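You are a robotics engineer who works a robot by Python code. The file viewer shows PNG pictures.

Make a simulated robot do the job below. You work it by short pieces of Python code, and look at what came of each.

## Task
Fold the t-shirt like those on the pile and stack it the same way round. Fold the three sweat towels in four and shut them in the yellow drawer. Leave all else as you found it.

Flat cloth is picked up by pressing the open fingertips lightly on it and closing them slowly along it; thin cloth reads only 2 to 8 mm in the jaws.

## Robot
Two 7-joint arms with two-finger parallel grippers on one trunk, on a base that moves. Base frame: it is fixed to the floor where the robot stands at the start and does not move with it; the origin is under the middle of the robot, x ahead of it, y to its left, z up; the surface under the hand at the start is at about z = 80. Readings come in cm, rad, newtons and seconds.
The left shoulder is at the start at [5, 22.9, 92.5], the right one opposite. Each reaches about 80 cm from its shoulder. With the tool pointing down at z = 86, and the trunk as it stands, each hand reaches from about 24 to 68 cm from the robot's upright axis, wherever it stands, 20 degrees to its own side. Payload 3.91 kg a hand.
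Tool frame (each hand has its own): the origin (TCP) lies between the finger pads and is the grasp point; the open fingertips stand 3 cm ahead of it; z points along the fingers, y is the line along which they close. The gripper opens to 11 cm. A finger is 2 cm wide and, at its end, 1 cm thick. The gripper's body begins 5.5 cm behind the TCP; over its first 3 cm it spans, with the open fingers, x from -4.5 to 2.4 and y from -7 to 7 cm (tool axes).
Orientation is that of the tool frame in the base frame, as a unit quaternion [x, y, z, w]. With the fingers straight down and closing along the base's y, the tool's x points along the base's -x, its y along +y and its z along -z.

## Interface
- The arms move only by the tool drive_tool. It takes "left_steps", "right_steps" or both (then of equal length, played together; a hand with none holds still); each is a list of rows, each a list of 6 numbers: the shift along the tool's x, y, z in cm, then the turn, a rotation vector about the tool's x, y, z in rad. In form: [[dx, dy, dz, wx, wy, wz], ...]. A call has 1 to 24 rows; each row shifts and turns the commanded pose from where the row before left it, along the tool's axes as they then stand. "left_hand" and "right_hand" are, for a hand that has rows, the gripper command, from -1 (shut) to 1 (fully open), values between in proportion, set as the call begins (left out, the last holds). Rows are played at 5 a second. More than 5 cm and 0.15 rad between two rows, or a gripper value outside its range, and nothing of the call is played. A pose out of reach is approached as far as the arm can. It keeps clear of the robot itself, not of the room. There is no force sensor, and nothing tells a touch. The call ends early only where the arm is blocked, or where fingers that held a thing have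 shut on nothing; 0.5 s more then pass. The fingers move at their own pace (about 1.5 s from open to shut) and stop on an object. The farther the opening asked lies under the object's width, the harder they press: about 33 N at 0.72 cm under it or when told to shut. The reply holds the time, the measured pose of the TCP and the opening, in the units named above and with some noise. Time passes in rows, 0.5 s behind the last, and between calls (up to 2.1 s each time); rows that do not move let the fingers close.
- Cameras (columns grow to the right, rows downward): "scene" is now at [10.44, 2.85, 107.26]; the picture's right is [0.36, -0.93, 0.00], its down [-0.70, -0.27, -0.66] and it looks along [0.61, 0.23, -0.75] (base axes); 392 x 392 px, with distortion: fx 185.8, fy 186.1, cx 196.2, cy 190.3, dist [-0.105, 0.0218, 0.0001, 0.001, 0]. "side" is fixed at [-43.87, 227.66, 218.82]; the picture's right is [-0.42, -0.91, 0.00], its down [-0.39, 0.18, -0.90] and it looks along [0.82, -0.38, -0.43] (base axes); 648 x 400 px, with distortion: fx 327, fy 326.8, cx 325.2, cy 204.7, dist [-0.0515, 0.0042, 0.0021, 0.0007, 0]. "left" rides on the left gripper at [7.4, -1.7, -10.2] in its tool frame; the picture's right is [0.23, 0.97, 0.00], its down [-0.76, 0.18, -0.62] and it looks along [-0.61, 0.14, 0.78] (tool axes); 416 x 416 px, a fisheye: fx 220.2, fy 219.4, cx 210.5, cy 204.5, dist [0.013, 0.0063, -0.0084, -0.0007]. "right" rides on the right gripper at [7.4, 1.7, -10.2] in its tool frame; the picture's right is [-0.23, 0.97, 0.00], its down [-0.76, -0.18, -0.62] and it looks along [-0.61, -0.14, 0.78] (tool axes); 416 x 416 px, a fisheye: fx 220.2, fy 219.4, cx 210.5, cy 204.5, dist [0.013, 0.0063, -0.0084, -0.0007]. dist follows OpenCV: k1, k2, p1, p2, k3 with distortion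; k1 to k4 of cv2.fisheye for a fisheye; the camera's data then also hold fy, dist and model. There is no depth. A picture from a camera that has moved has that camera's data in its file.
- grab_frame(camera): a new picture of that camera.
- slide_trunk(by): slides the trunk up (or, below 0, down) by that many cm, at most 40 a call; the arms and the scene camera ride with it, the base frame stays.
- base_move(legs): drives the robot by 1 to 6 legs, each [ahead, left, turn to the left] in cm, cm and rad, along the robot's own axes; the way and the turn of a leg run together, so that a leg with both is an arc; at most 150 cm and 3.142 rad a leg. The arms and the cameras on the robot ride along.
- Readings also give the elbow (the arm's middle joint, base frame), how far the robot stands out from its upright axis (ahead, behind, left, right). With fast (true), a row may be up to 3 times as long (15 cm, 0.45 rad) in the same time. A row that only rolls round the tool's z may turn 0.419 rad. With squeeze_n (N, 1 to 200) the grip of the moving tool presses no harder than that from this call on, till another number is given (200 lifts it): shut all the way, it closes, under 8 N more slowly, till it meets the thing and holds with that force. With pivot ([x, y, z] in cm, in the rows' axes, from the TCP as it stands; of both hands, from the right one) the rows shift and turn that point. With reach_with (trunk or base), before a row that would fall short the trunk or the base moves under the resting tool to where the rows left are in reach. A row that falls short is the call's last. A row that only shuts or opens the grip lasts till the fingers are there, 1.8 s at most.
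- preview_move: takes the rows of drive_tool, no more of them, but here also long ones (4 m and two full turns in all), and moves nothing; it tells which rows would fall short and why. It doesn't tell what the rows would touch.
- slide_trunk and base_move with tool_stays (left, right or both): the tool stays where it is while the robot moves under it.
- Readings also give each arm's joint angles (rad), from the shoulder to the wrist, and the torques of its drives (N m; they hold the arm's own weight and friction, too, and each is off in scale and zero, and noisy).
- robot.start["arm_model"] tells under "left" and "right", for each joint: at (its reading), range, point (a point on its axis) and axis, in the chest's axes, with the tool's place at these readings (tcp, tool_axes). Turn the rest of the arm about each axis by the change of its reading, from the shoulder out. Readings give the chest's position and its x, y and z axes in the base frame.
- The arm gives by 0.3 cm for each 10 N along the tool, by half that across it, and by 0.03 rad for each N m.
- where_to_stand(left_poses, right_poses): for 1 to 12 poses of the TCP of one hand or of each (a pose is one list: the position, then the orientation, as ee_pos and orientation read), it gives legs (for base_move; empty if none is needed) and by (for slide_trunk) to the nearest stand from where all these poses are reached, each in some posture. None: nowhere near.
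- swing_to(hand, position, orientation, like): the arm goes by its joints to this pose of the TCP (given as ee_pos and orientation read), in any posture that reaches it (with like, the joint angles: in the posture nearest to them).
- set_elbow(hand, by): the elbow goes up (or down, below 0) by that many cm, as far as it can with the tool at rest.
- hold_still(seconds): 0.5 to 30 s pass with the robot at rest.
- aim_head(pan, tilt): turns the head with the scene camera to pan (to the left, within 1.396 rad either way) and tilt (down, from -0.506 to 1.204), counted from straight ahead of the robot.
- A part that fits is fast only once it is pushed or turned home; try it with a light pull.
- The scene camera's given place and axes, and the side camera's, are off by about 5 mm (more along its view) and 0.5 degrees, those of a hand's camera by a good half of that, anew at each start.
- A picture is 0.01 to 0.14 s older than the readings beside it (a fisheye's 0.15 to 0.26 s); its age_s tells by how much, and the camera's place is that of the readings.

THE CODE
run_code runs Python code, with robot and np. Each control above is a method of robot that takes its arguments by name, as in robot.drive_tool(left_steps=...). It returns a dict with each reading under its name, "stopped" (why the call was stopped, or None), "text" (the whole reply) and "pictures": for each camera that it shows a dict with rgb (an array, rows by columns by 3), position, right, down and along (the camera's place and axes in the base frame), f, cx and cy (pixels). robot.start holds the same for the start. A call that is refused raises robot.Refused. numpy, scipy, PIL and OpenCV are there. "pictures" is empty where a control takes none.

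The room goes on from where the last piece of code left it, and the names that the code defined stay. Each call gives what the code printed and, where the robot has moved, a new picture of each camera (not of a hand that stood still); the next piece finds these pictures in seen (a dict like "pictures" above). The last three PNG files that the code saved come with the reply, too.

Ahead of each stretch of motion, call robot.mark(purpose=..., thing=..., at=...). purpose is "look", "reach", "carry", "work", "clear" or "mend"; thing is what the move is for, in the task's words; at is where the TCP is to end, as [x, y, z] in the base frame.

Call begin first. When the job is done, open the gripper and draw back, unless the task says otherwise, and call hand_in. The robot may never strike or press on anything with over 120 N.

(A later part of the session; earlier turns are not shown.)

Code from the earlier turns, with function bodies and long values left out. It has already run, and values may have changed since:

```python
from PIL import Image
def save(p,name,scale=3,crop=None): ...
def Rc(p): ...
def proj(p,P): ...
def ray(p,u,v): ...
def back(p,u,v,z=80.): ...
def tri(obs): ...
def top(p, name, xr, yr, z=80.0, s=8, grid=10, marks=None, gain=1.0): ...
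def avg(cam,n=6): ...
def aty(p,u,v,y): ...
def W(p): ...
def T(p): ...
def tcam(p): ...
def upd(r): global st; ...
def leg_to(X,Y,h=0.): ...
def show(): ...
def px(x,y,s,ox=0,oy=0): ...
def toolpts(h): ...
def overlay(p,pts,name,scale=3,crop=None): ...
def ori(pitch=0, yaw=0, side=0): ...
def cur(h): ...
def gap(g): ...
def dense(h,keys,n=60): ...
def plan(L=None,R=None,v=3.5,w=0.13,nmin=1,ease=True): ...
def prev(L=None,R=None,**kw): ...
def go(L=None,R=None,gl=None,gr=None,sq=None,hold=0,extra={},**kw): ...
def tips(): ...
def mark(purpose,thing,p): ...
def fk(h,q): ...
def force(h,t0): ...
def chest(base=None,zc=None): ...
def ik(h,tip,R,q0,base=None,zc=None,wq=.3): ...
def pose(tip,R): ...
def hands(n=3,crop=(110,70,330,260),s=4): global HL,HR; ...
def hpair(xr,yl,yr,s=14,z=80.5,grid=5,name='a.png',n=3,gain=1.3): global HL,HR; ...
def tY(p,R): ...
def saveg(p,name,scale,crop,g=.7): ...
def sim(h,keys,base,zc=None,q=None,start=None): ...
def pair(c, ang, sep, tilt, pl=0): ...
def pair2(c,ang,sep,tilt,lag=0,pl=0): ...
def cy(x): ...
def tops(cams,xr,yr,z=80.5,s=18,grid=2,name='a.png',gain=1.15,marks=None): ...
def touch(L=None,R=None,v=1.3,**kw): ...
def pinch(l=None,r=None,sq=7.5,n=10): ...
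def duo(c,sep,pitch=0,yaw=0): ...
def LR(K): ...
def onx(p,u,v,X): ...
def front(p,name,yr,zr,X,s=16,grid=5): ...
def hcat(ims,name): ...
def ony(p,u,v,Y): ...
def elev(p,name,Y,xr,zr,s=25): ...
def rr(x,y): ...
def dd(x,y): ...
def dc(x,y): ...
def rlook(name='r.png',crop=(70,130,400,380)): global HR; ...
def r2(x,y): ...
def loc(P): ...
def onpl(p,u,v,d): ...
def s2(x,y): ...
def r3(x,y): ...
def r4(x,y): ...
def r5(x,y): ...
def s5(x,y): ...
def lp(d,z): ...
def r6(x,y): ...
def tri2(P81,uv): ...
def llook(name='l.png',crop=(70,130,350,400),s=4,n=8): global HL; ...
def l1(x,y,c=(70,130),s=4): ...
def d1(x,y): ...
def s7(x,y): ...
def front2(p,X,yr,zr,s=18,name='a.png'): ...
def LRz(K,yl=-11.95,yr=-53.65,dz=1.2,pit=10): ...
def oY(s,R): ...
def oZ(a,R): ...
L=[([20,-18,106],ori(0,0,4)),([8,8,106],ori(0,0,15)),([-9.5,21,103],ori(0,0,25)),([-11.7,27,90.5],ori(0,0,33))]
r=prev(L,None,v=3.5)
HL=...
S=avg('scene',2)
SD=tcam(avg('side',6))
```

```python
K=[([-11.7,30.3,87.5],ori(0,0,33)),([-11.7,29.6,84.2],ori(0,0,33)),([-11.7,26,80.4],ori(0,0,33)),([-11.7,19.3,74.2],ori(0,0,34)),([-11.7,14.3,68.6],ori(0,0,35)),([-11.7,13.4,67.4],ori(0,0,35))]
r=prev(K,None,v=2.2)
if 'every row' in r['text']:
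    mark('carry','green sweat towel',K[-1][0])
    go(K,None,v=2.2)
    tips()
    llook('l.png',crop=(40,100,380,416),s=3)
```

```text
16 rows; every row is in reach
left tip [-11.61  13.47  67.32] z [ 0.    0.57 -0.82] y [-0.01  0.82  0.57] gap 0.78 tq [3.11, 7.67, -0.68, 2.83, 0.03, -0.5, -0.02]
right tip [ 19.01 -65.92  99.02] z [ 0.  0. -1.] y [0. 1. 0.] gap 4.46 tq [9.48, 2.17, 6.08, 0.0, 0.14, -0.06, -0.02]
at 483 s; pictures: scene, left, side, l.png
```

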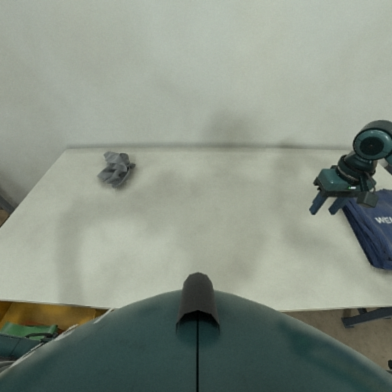

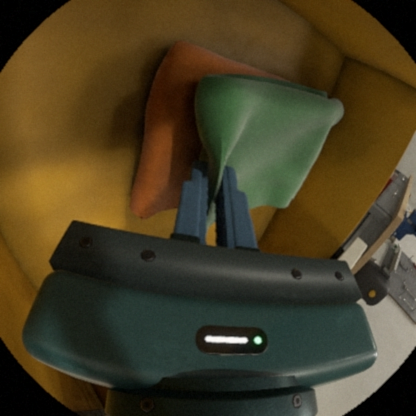

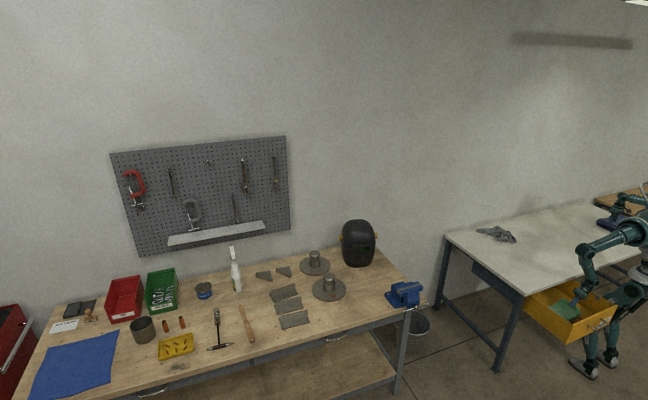

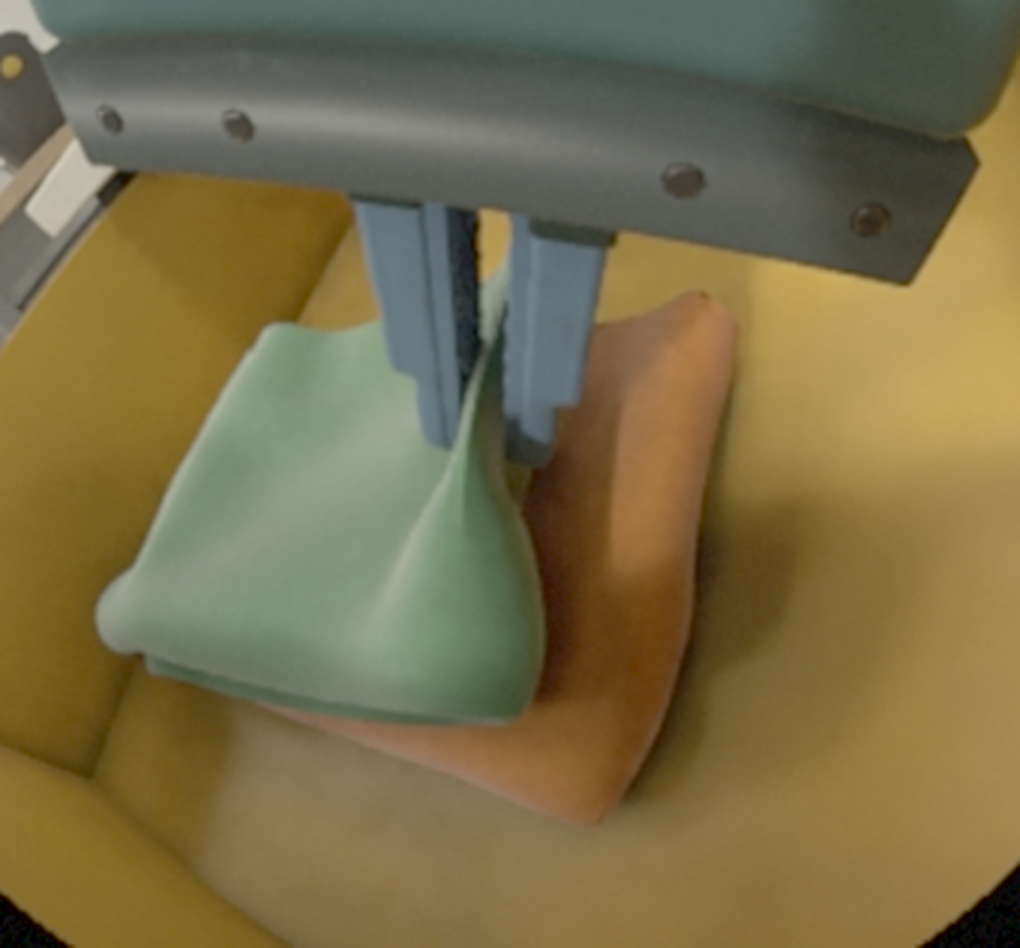

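```python
tops([HL],(-28,2),(0,42),z=65.5,s=22,grid=2,gain=1.6,marks=[cur('left')[0]])
SD=tcam(avg('side',8)); saveg(SD,'b.png',10,(520,270,620,350))
S=tcam(avg('scene',8)); saveg(S,'c.png',10,(0,290,100,360))
```

```text
at 483 s; pictures: a.png, b.png, c.png
```

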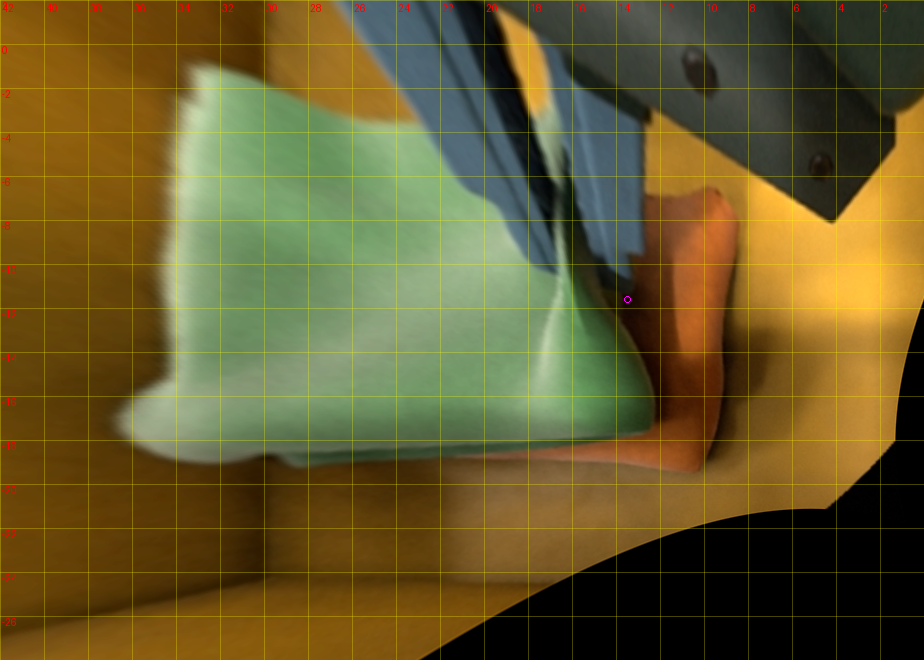

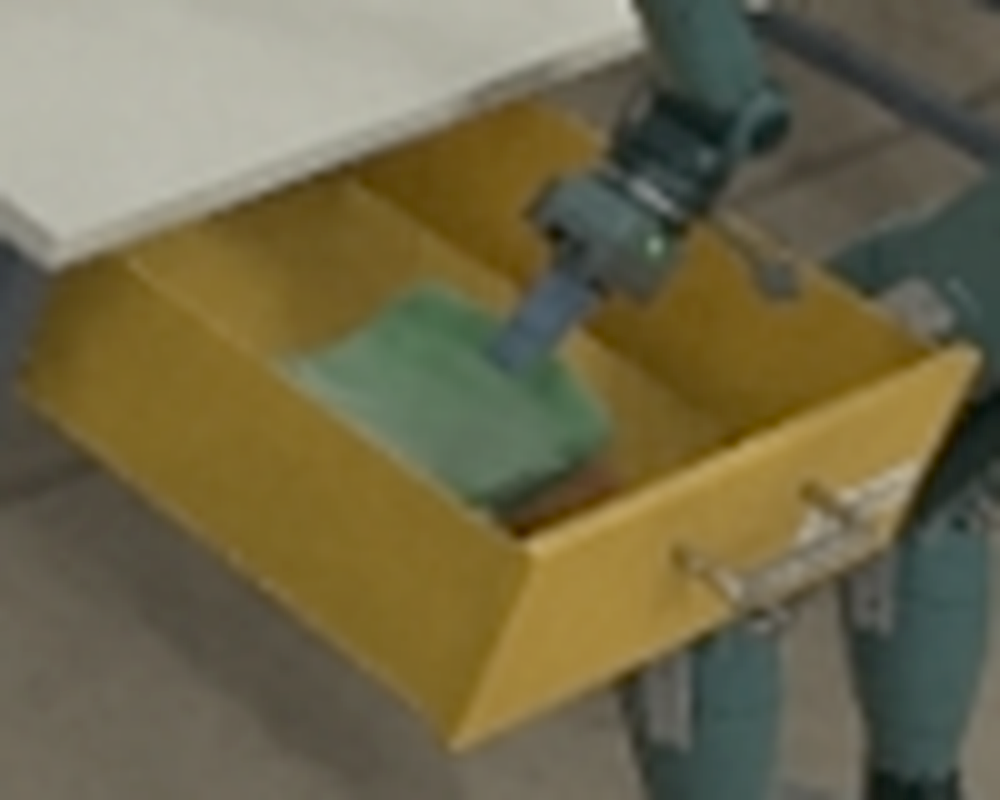

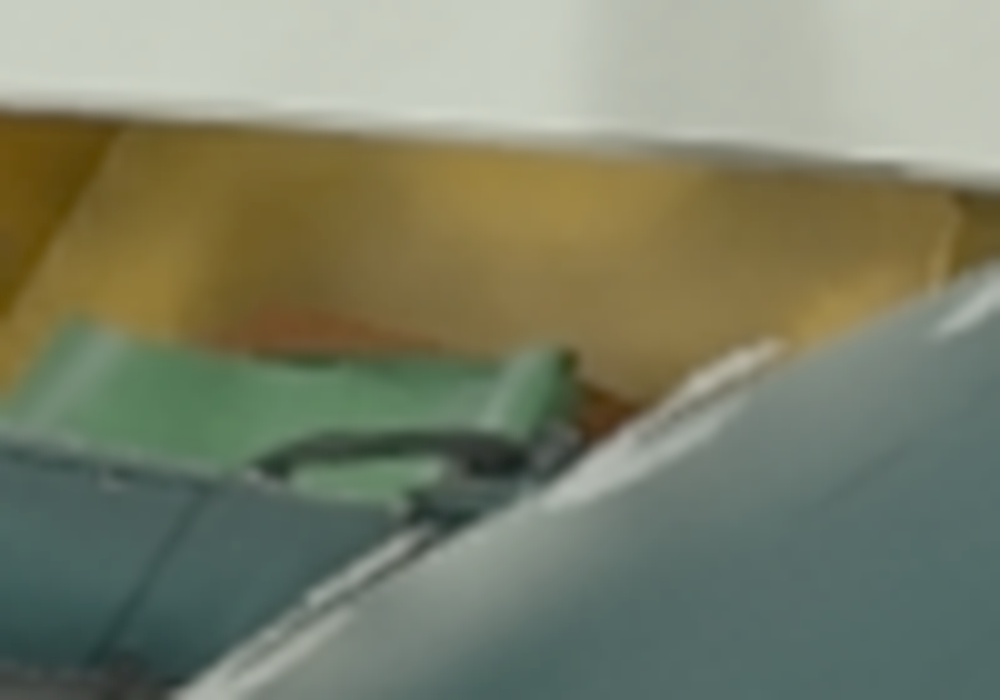

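```python
K1=[([-11.7,12.3,67.4],ori(0,0,34))]
K2=[([-11.7,10,70.3],ori(0,0,22)),([-12,11.5,78],ori(0,0,10)),([-8,17,88],ori(0,0,5))]
mark('clear','green sweat towel',K2[-1][0])
go(K1,None,gl=4,nmin=4,ease=False)
go(K2,None,v=3.0)
tips()
llook('l.png',crop=(40,100,380,416),s=3)
tops([HL],(-28,2),(0,42),z=65.5,s=22,grid=2,gain=1.6)
SD=tcam(avg('side',8)); saveg(SD,'b.png',10,(520,270,620,350))
```

```text
left tip [-7.96 16.98 88.1 ] z [ 0.    0.09 -1.  ] y [0.   1.   0.09] gap 3.98 tq [0.13, 9.25, 2.04, -0.03, -0.09, -0.05, 0.06]
right tip [ 19.02 -65.91  99.04] z [ 0.  0. -1.] y [0. 1. 0.] gap 4.46 tq [8.68, 2.55, 5.99, 0.01, 0.0, 0.05, -0.01]
at 486 s; pictures: scene, left, side, l.png, a.png, b.png
```

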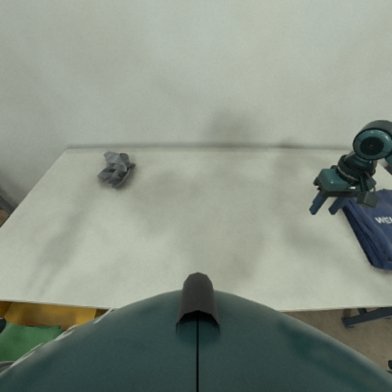

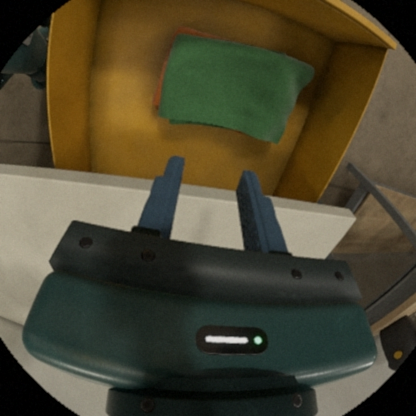

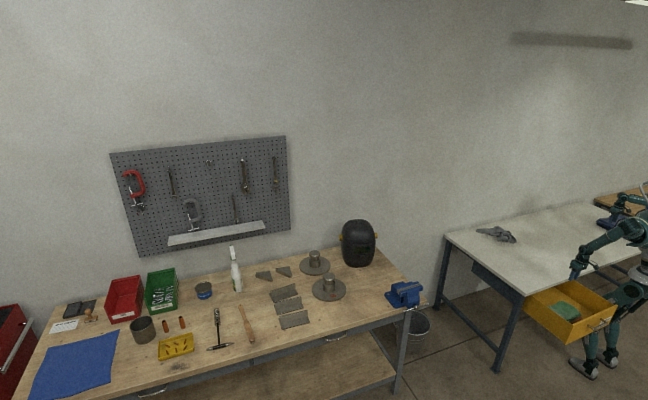

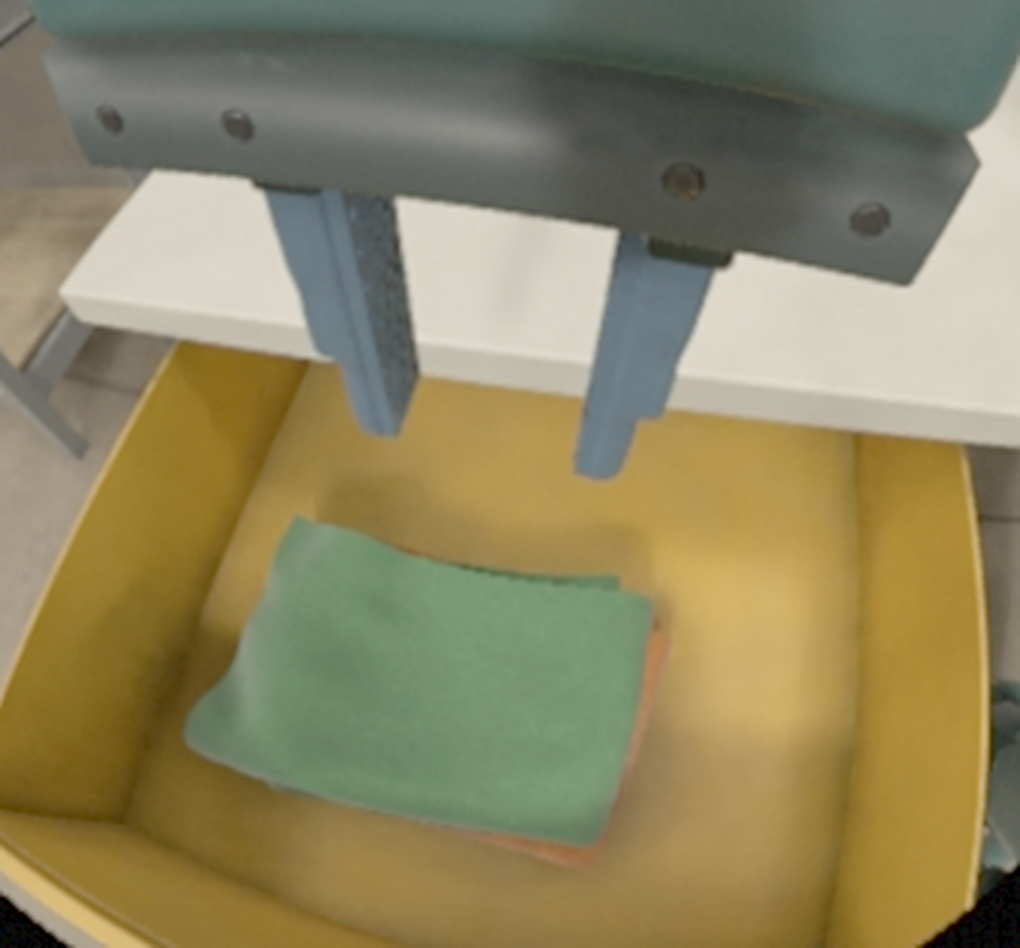

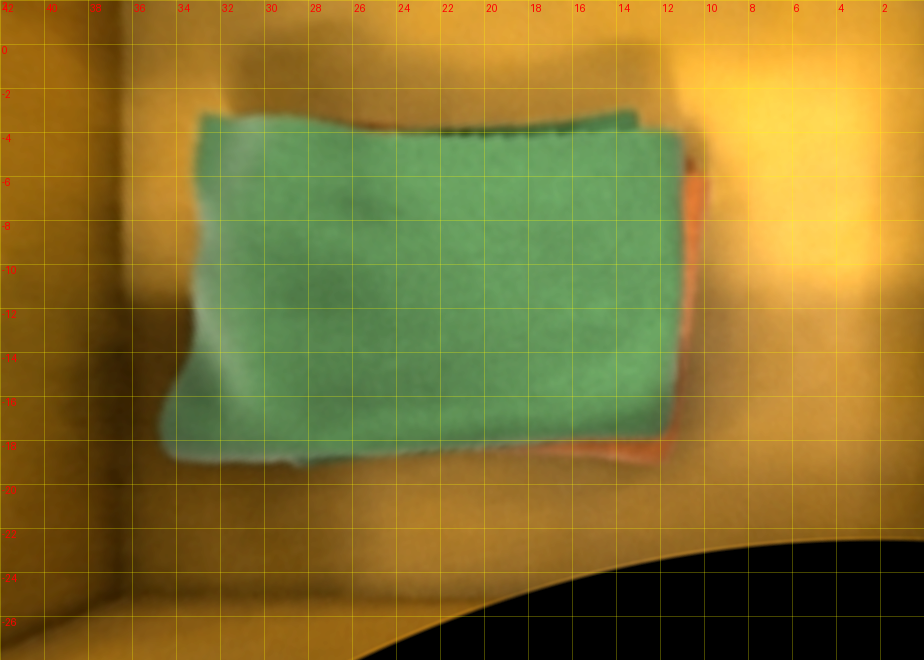

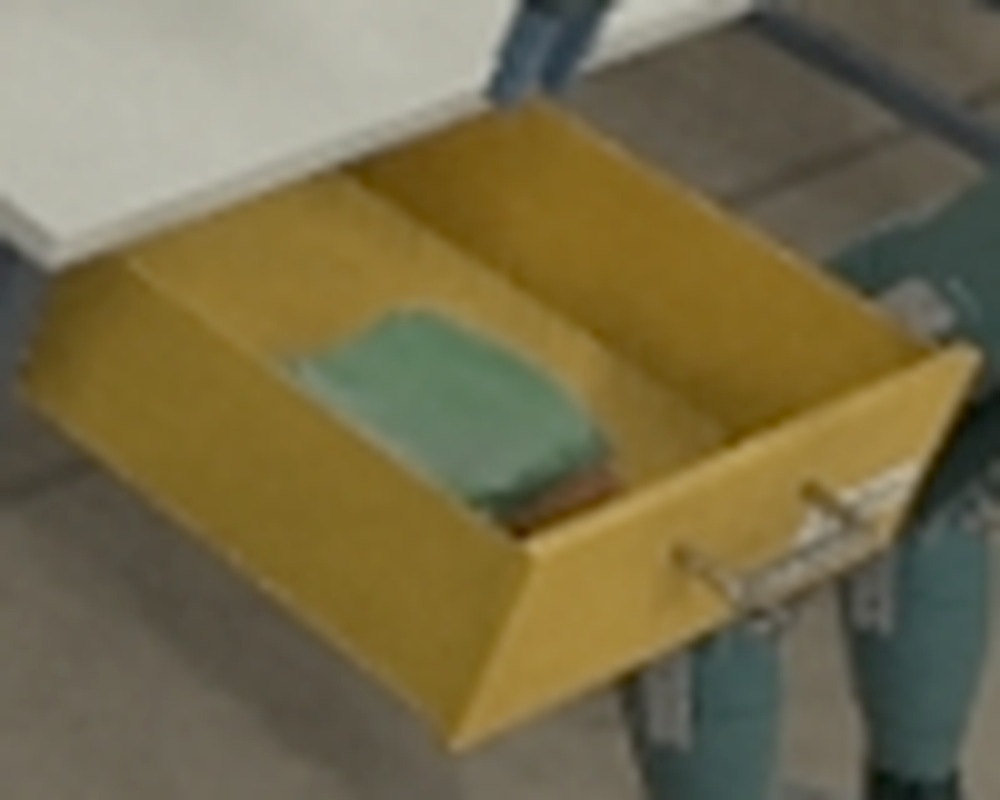

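```python
S=tcam(avg('scene',12)); SD=tcam(avg('side',12))
saveg(S,'b.png',16,(90,140,150,200),g=.8)
saveg(SD,'c.png',16,(465,215,530,255),g=.8)
tops([S,SD],(38,82),(-8,26),z=81.5,s=16,grid=4,gain=1.5)
```

```text
at 486 s; pictures: b.png, c.png, a.png
```

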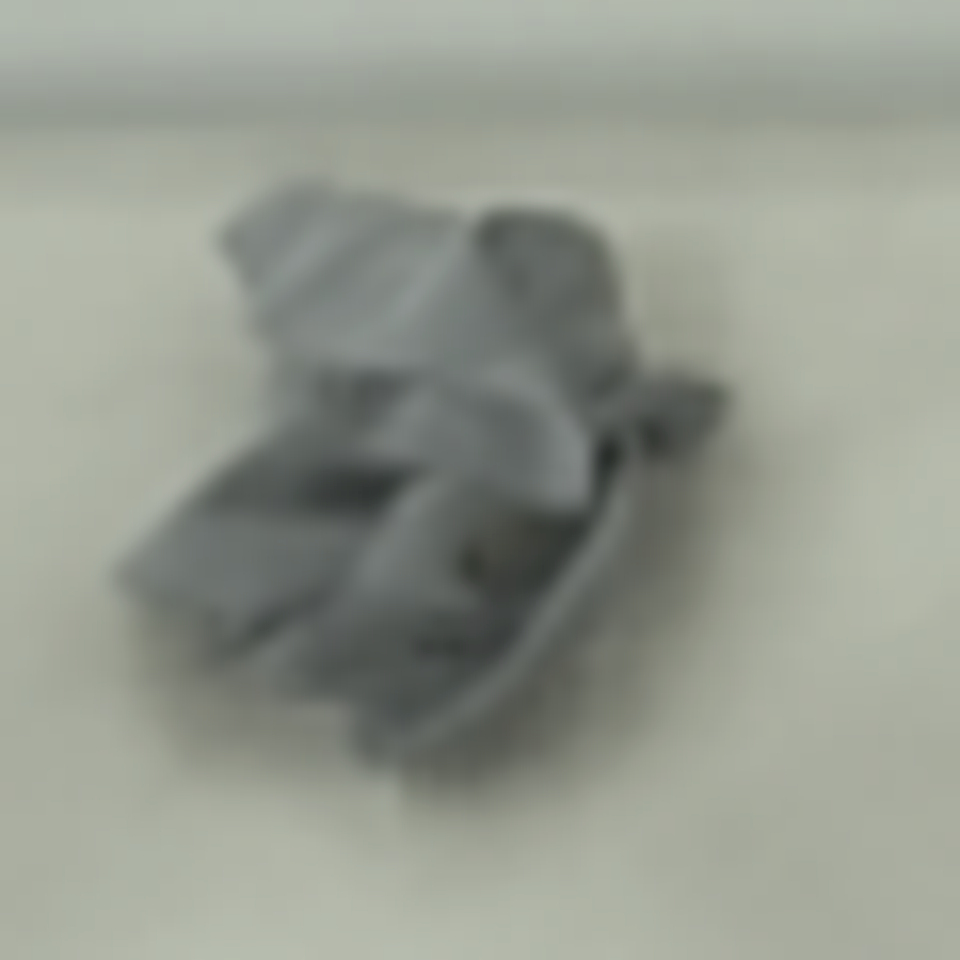

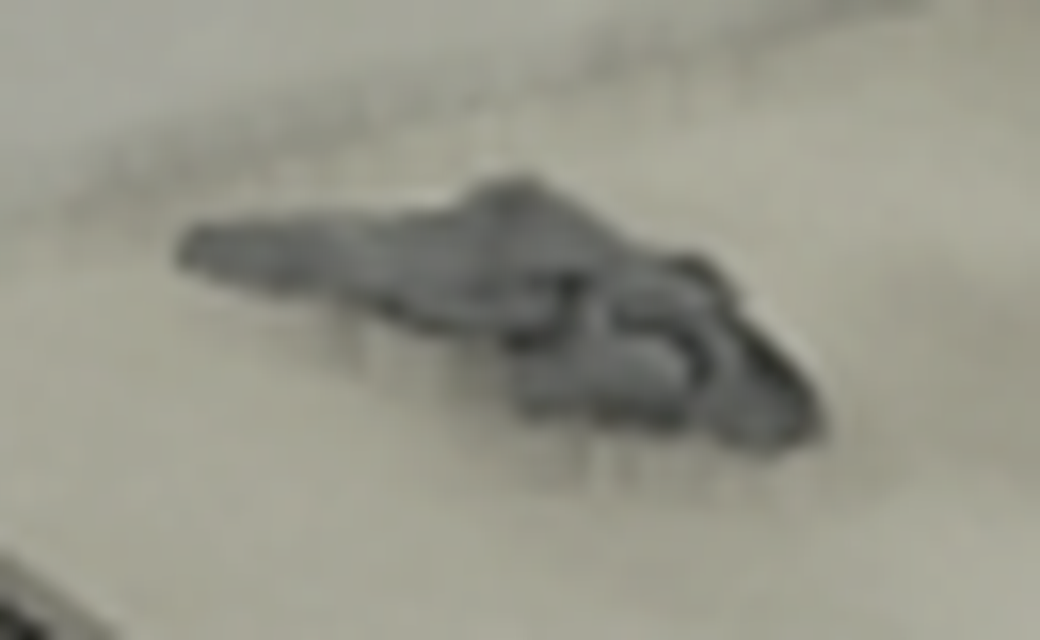

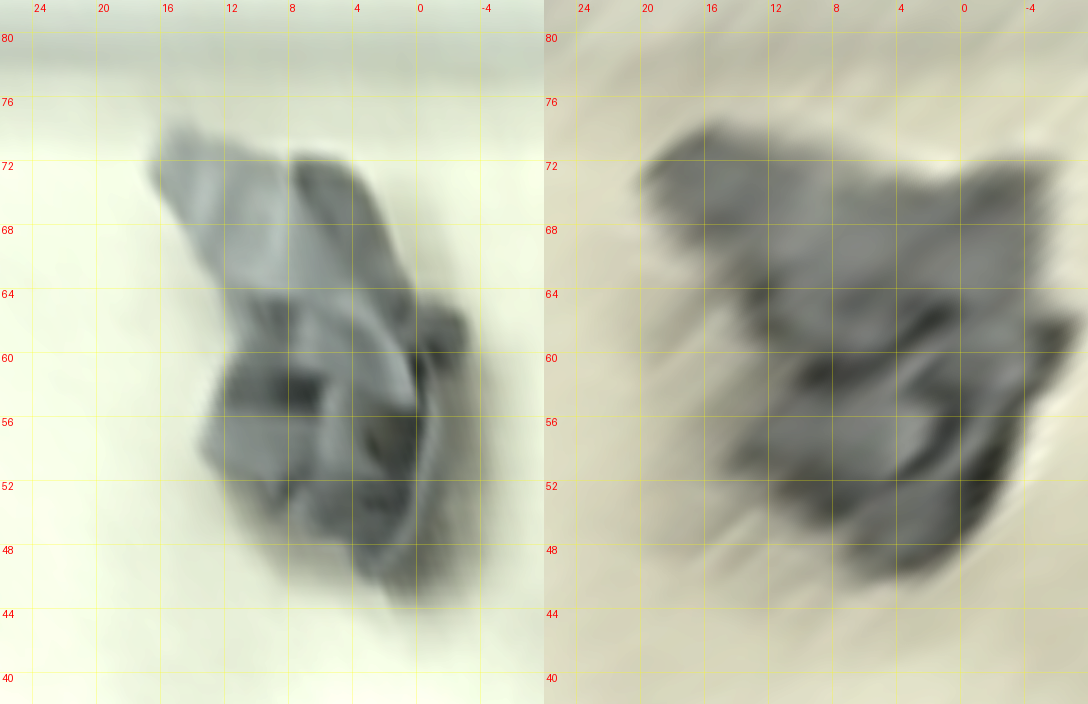

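```python
K=[([8,14,95],ori(12,8)),([28,8,97],ori(25,14)),([44,4,95],ori(33,15))]
r=prev(K,None,v=4.2)
if 'every row' in r['text']:
    mark('reach','grey sweat towel',K[-1][0])
    go(K,None,v=4.2,gl=4.5)
    tips()
    llook('l.png',crop=(90,170,330,400),s=4)
    tops([HL],(38,82),(-10,26),z=81.5,s=22,grid=4,gain=1.8)
```

```text
14 rows; every row is in reach
left tip [43.98  3.75 94.95] z [ 0.52  0.14 -0.84] y [-0.26  0.97 -0.  ] gap 4.49 tq [13.34, 4.41, 5.17, 2.95, -0.24, 0.5, 0.01]
right tip [ 19.01 -65.91  99.04] z [ 0.  0. -1.] y [0. 1. 0.] gap 4.46 tq [8.48, 2.43, 5.69, -0.12, 0.03, 0.04, 0.02]
at 490 s; pictures: scene, left, side, l.png, a.png
```

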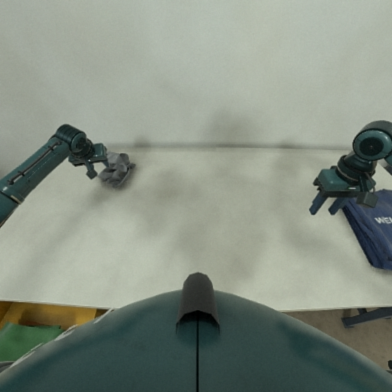

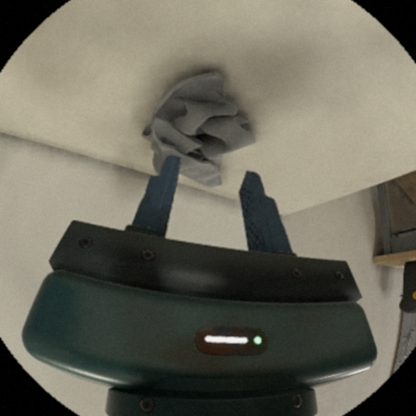

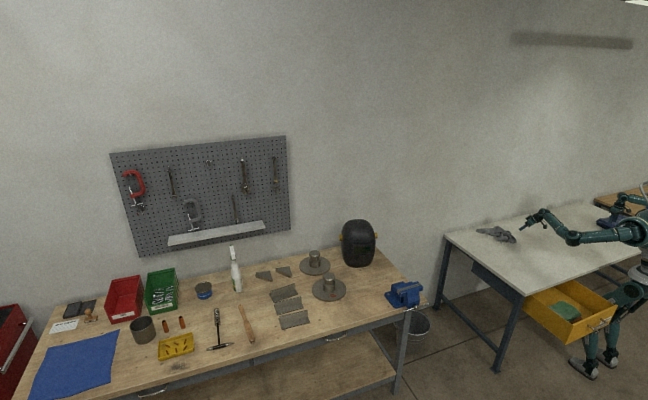

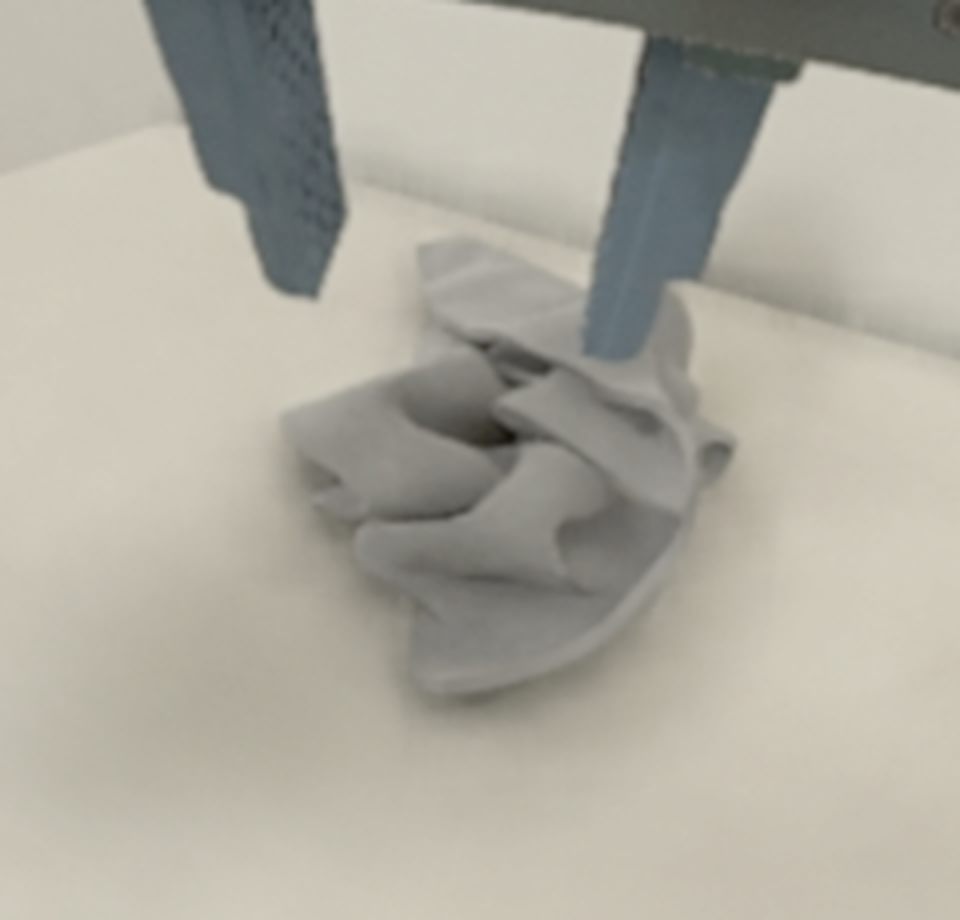

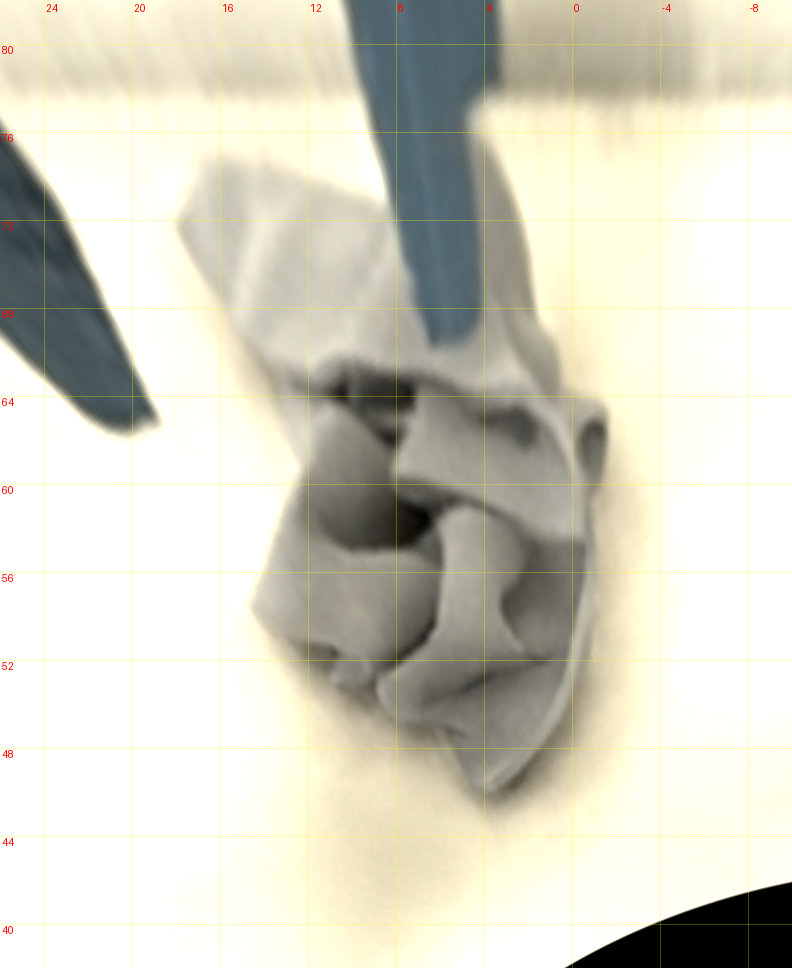

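```python
HL=tcam(avg('left',24))
I=Image.fromarray(HL['rgb']).rotate(180).crop((150,220,285,355))
A=np.asarray(I).astype(float); A=np.clip((A-20)/(135-20),0,1)**.8
Image.fromarray((255*A).astype(np.uint8)).resize((135*8,135*8),Image.LANCZOS).save('l.png')
S=tcam(avg('scene',8))
def lp(x,y): return (415.5-(150+x/8),415.5-(220+y/8))
```

```text
at 490 s; pictures: l.png
```

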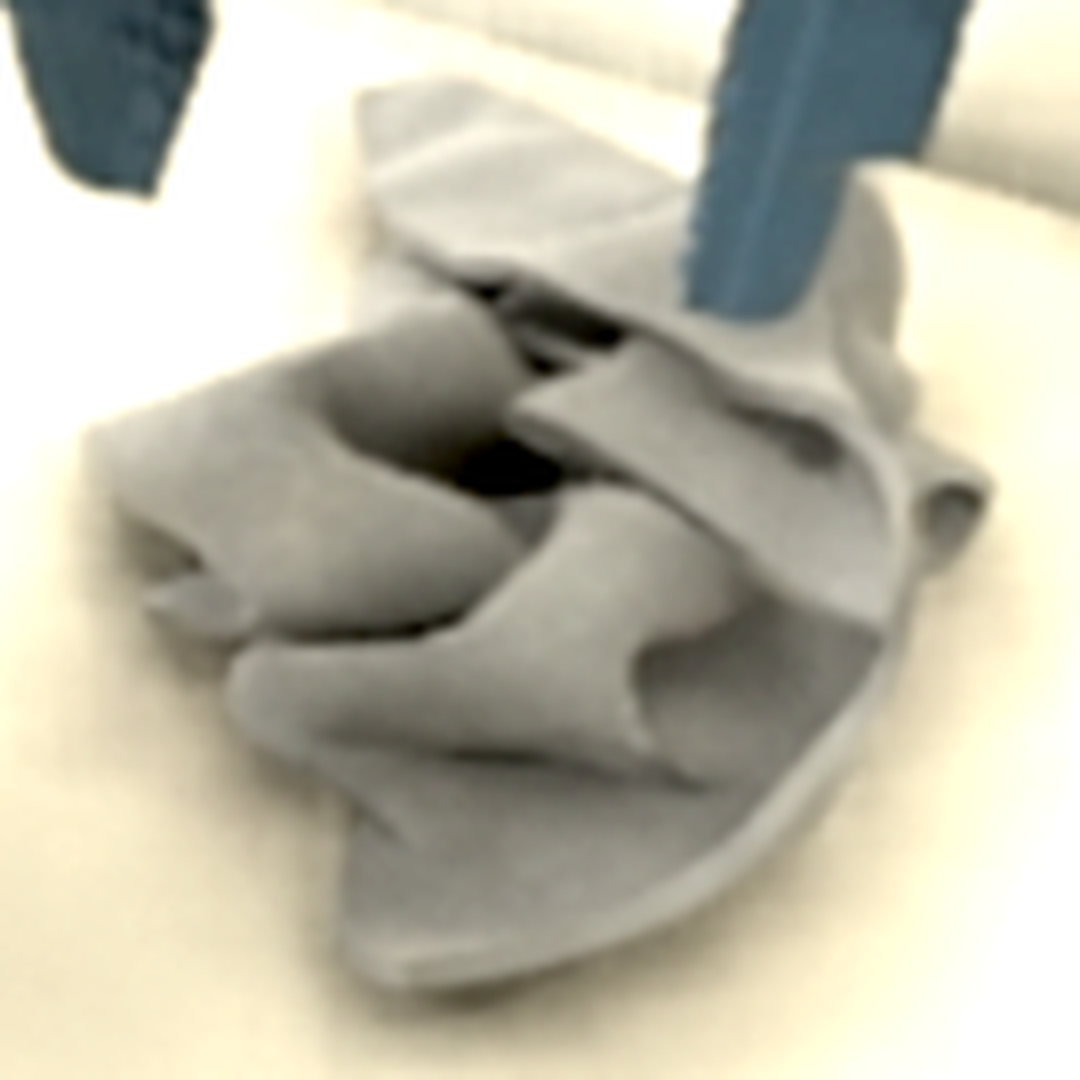

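```python
print(tri([(HL,*lp(400,975)),(S,90+385/16,140+760/16)]))
K=[([45.5,3.3,86],ori(33,10)),([47.0,3.3,81.1],ori(33,8))]
r=prev(K,None,v=2.8)
if 'every row' in r['text']:
    mark('reach','grey sweat towel',K[-1][0])
    touch(K,None,v=2.6,gl=6)
    llook('l.png',crop=(90,170,330,400),s=4)
```

```text
(array([48.29790732,  4.18300154, 78.84522917]), [array([-0.9,  0.5]), array([-0.2,  0.2])])
7 rows; every row is in reach
left tip [46.97  3.37 81.07] over -0.03 F [ 0.3  0.5 -1.3]
at 491 s; pictures: scene, left, side, l.png
```

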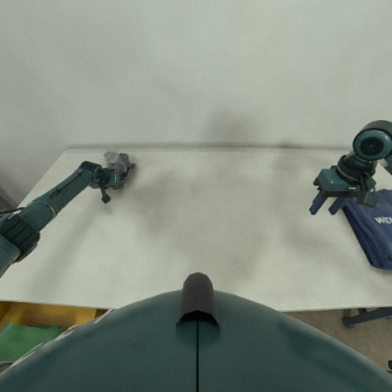

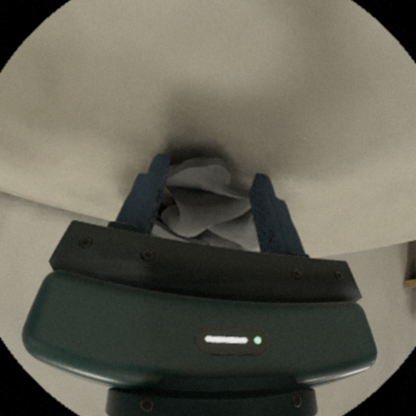

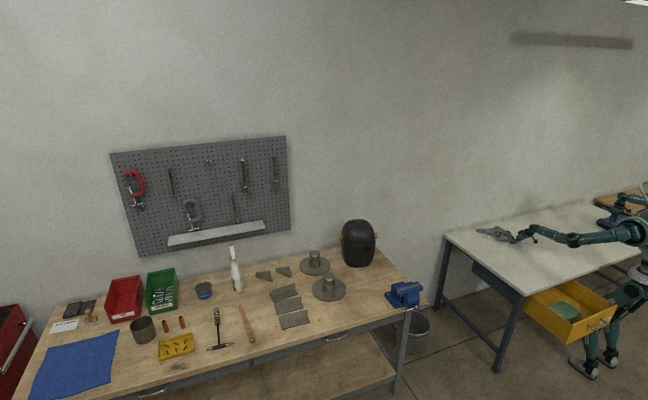

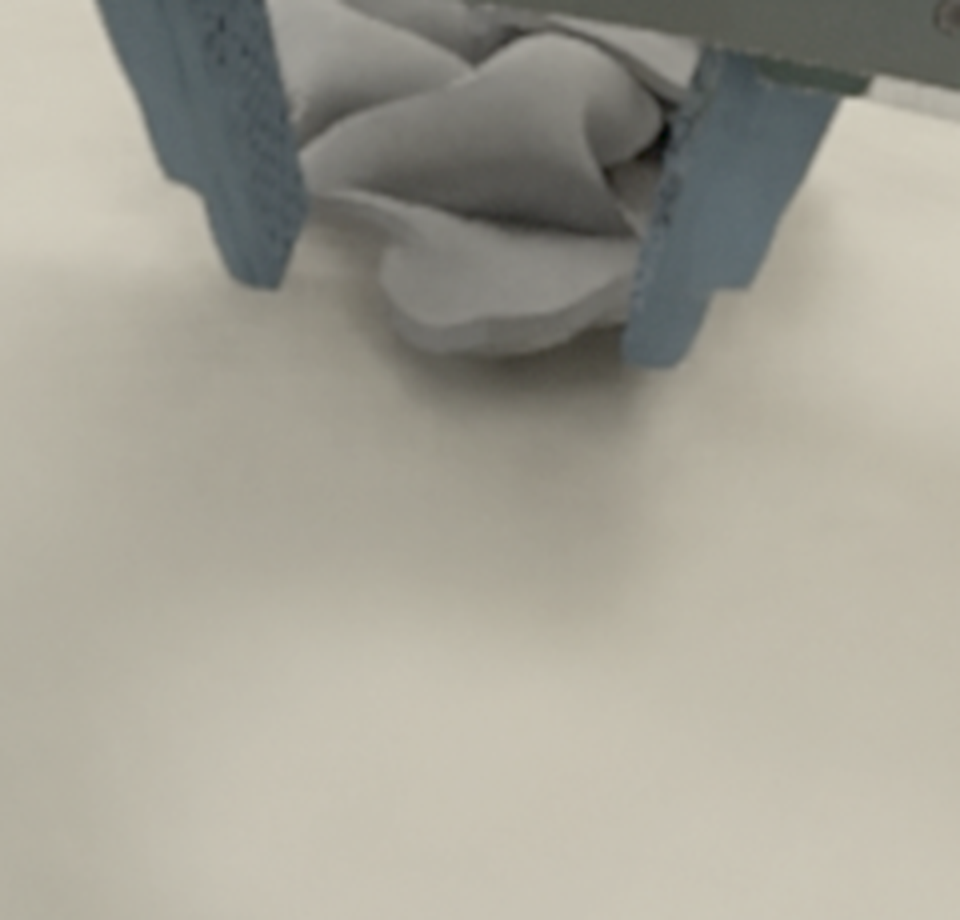

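```python
mark('reach','grey sweat towel',[47.7,3.2,80.9])
go([([47.8,3.2,80.9],ori(33,8))],None,gl=0,sq=22,nmin=2,hold=5,ease=False)
tips()
llook('l.png',crop=(90,170,330,400),s=4)
# reach checks for the hanging pose
for K in ([([45,1,95],ori(35,0)),([36,-10,116],ori(45,-20)),([24,-28,133],ori(55,-45))],):
    prev(K,None,v=4.2)
    sim('left',K,(-21.6,-33.3,0))
```

```text
left tip [47.84  3.15 80.87] z [ 0.54  0.07 -0.84] y [-0.14  0.99 -0.  ] gap 0.69 tq [15.05, 3.49, 3.26, 2.98, -0.12, 0.46, 0.02]
right tip [ 19.01 -65.92  99.04] z [ 0.  0. -1.] y [0. 1. 0.] gap 4.46 tq [8.36, 2.4, 5.24, 0.17, 0.03, 0.0, -0.03]
17 rows; every row is in reach
  left [45  1 95] [ 1.02  0.77 -0.93  1.29  0.9  -1.11  0.41] 0.0 0.0 elb [  4.  10. 111.]
  left [ 36 -10 116] [ 1.22  0.92 -0.79  1.86  1.15 -1.39  0.43] 0.0 0.0 elb [  3.  13. 116.]
  left [ 24 -28 133] [ 1.6   0.59 -0.72  1.98  1.41 -1.56  0.55] 0.0 0.0 elb [ 10.   6. 124.]
at 494 s; pictures: scene, left, side, l.png
```

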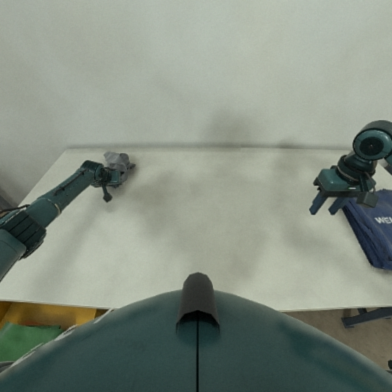

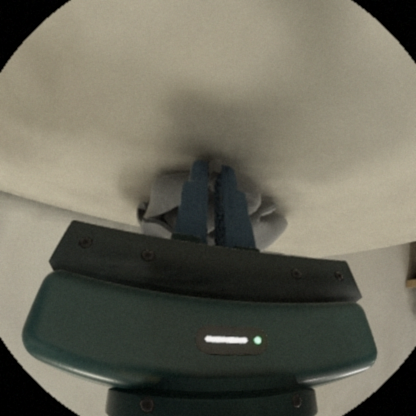

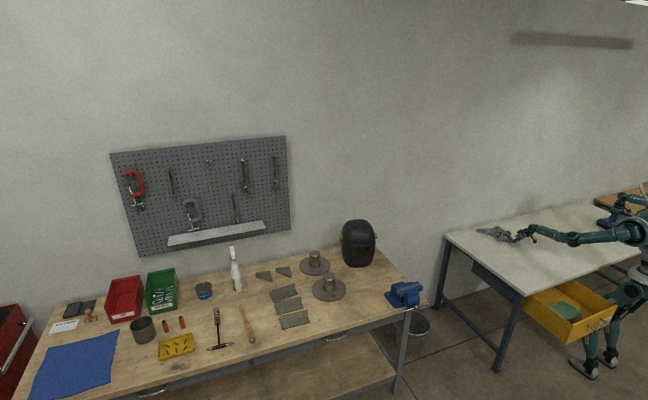

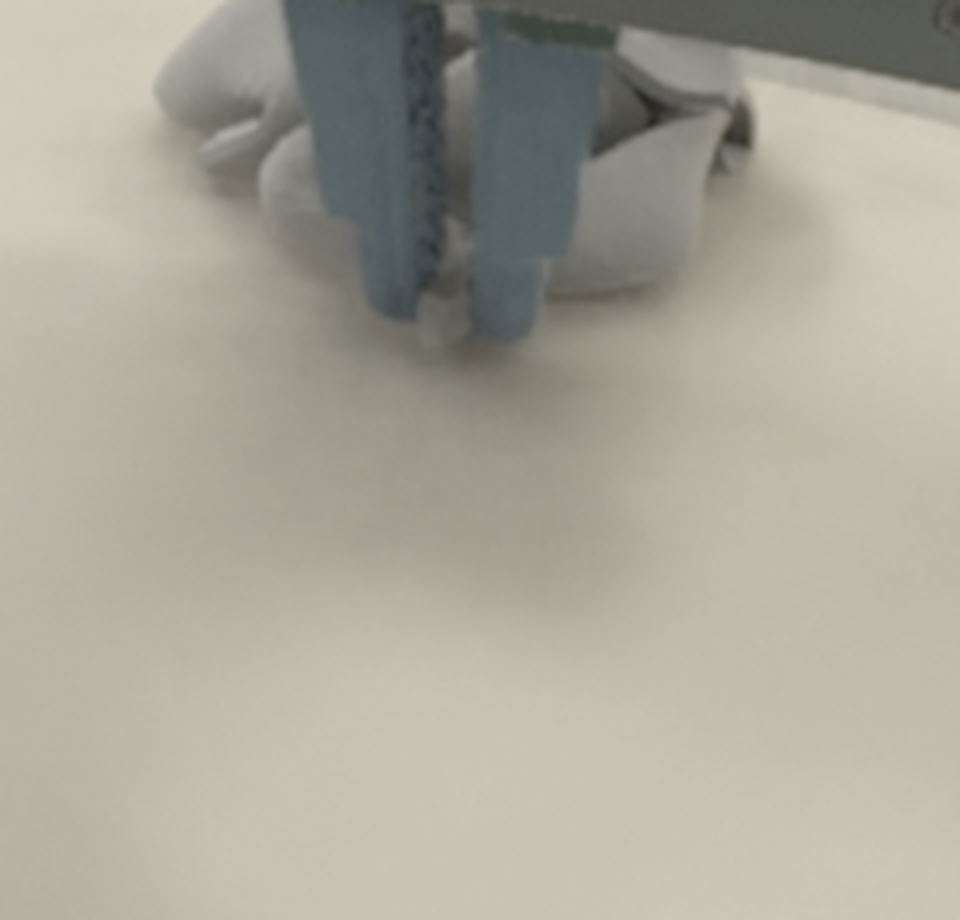

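```python
KL=[([46,1,95],ori(35,0)),([37,-10,117],ori(46,-20)),([24,-28,135],ori(58,-45))]
KR=[([19.5,-64,100],ori(15,30)),([20,-59,101],ori(42,70)),([20,-52,101],ori(70,100))]
sim('right',KR,(-21.6,-33.3,0))
r=prev(KL,KR,v=4.0)
if 'every row' in r['text']:
    mark('carry','grey sweat towel',KL[-1][0])
    go(KL,KR,v=4.0,gr=5)
    upd(robot.hold_still(seconds=1.5))
    tips()
    S=tcam(avg('scene',6)); saveg(S,'b.png',4,(110,20,290,290),g=.75)
    rlook('r.png',crop=(60,100,380,400))
    SD=tcam(avg('side',6)); saveg(SD,'c.png',8,(540,160,640,270))
```

```text
right [ 20. -64. 100.] [ 1.28  1.36 -1.27  2.13  1.46 -1.36  0.25] 0.0 0.0 elb [ -8. -86. 120.]
  right [ 20 -59 101] [ 1.12  1.46 -1.25  2.01  2.01 -0.94 -0.87] 0.0 0.0 elb [-12. -87. 120.]
  right [ 20 -52 101] [ 0.89  1.11 -1.09  1.6   2.53 -1.28 -1.61] 0.0 0.0 elb [ -4. -83. 113.]
20 rows; every row is in reach
left tip [ 24.13 -28.08 134.98] z [ 0.6  -0.6  -0.53] y [ 0.71  0.71 -0.  ] gap 0.41 tq [11.71, 0.17, 4.23, -1.29, -0.44, 0.82, -0.03]
right tip [ 19.98 -52.02 101.  ] z [-0.16  0.92 -0.35] y [-0.99 -0.17  0.  ] gap 4.97 tq [9.91, 5.15, 5.53, 0.92, 0.87, -0.08, -0.03]
at 503 s; pictures: scene, right, left, side, b.png, r.png, c.png
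```

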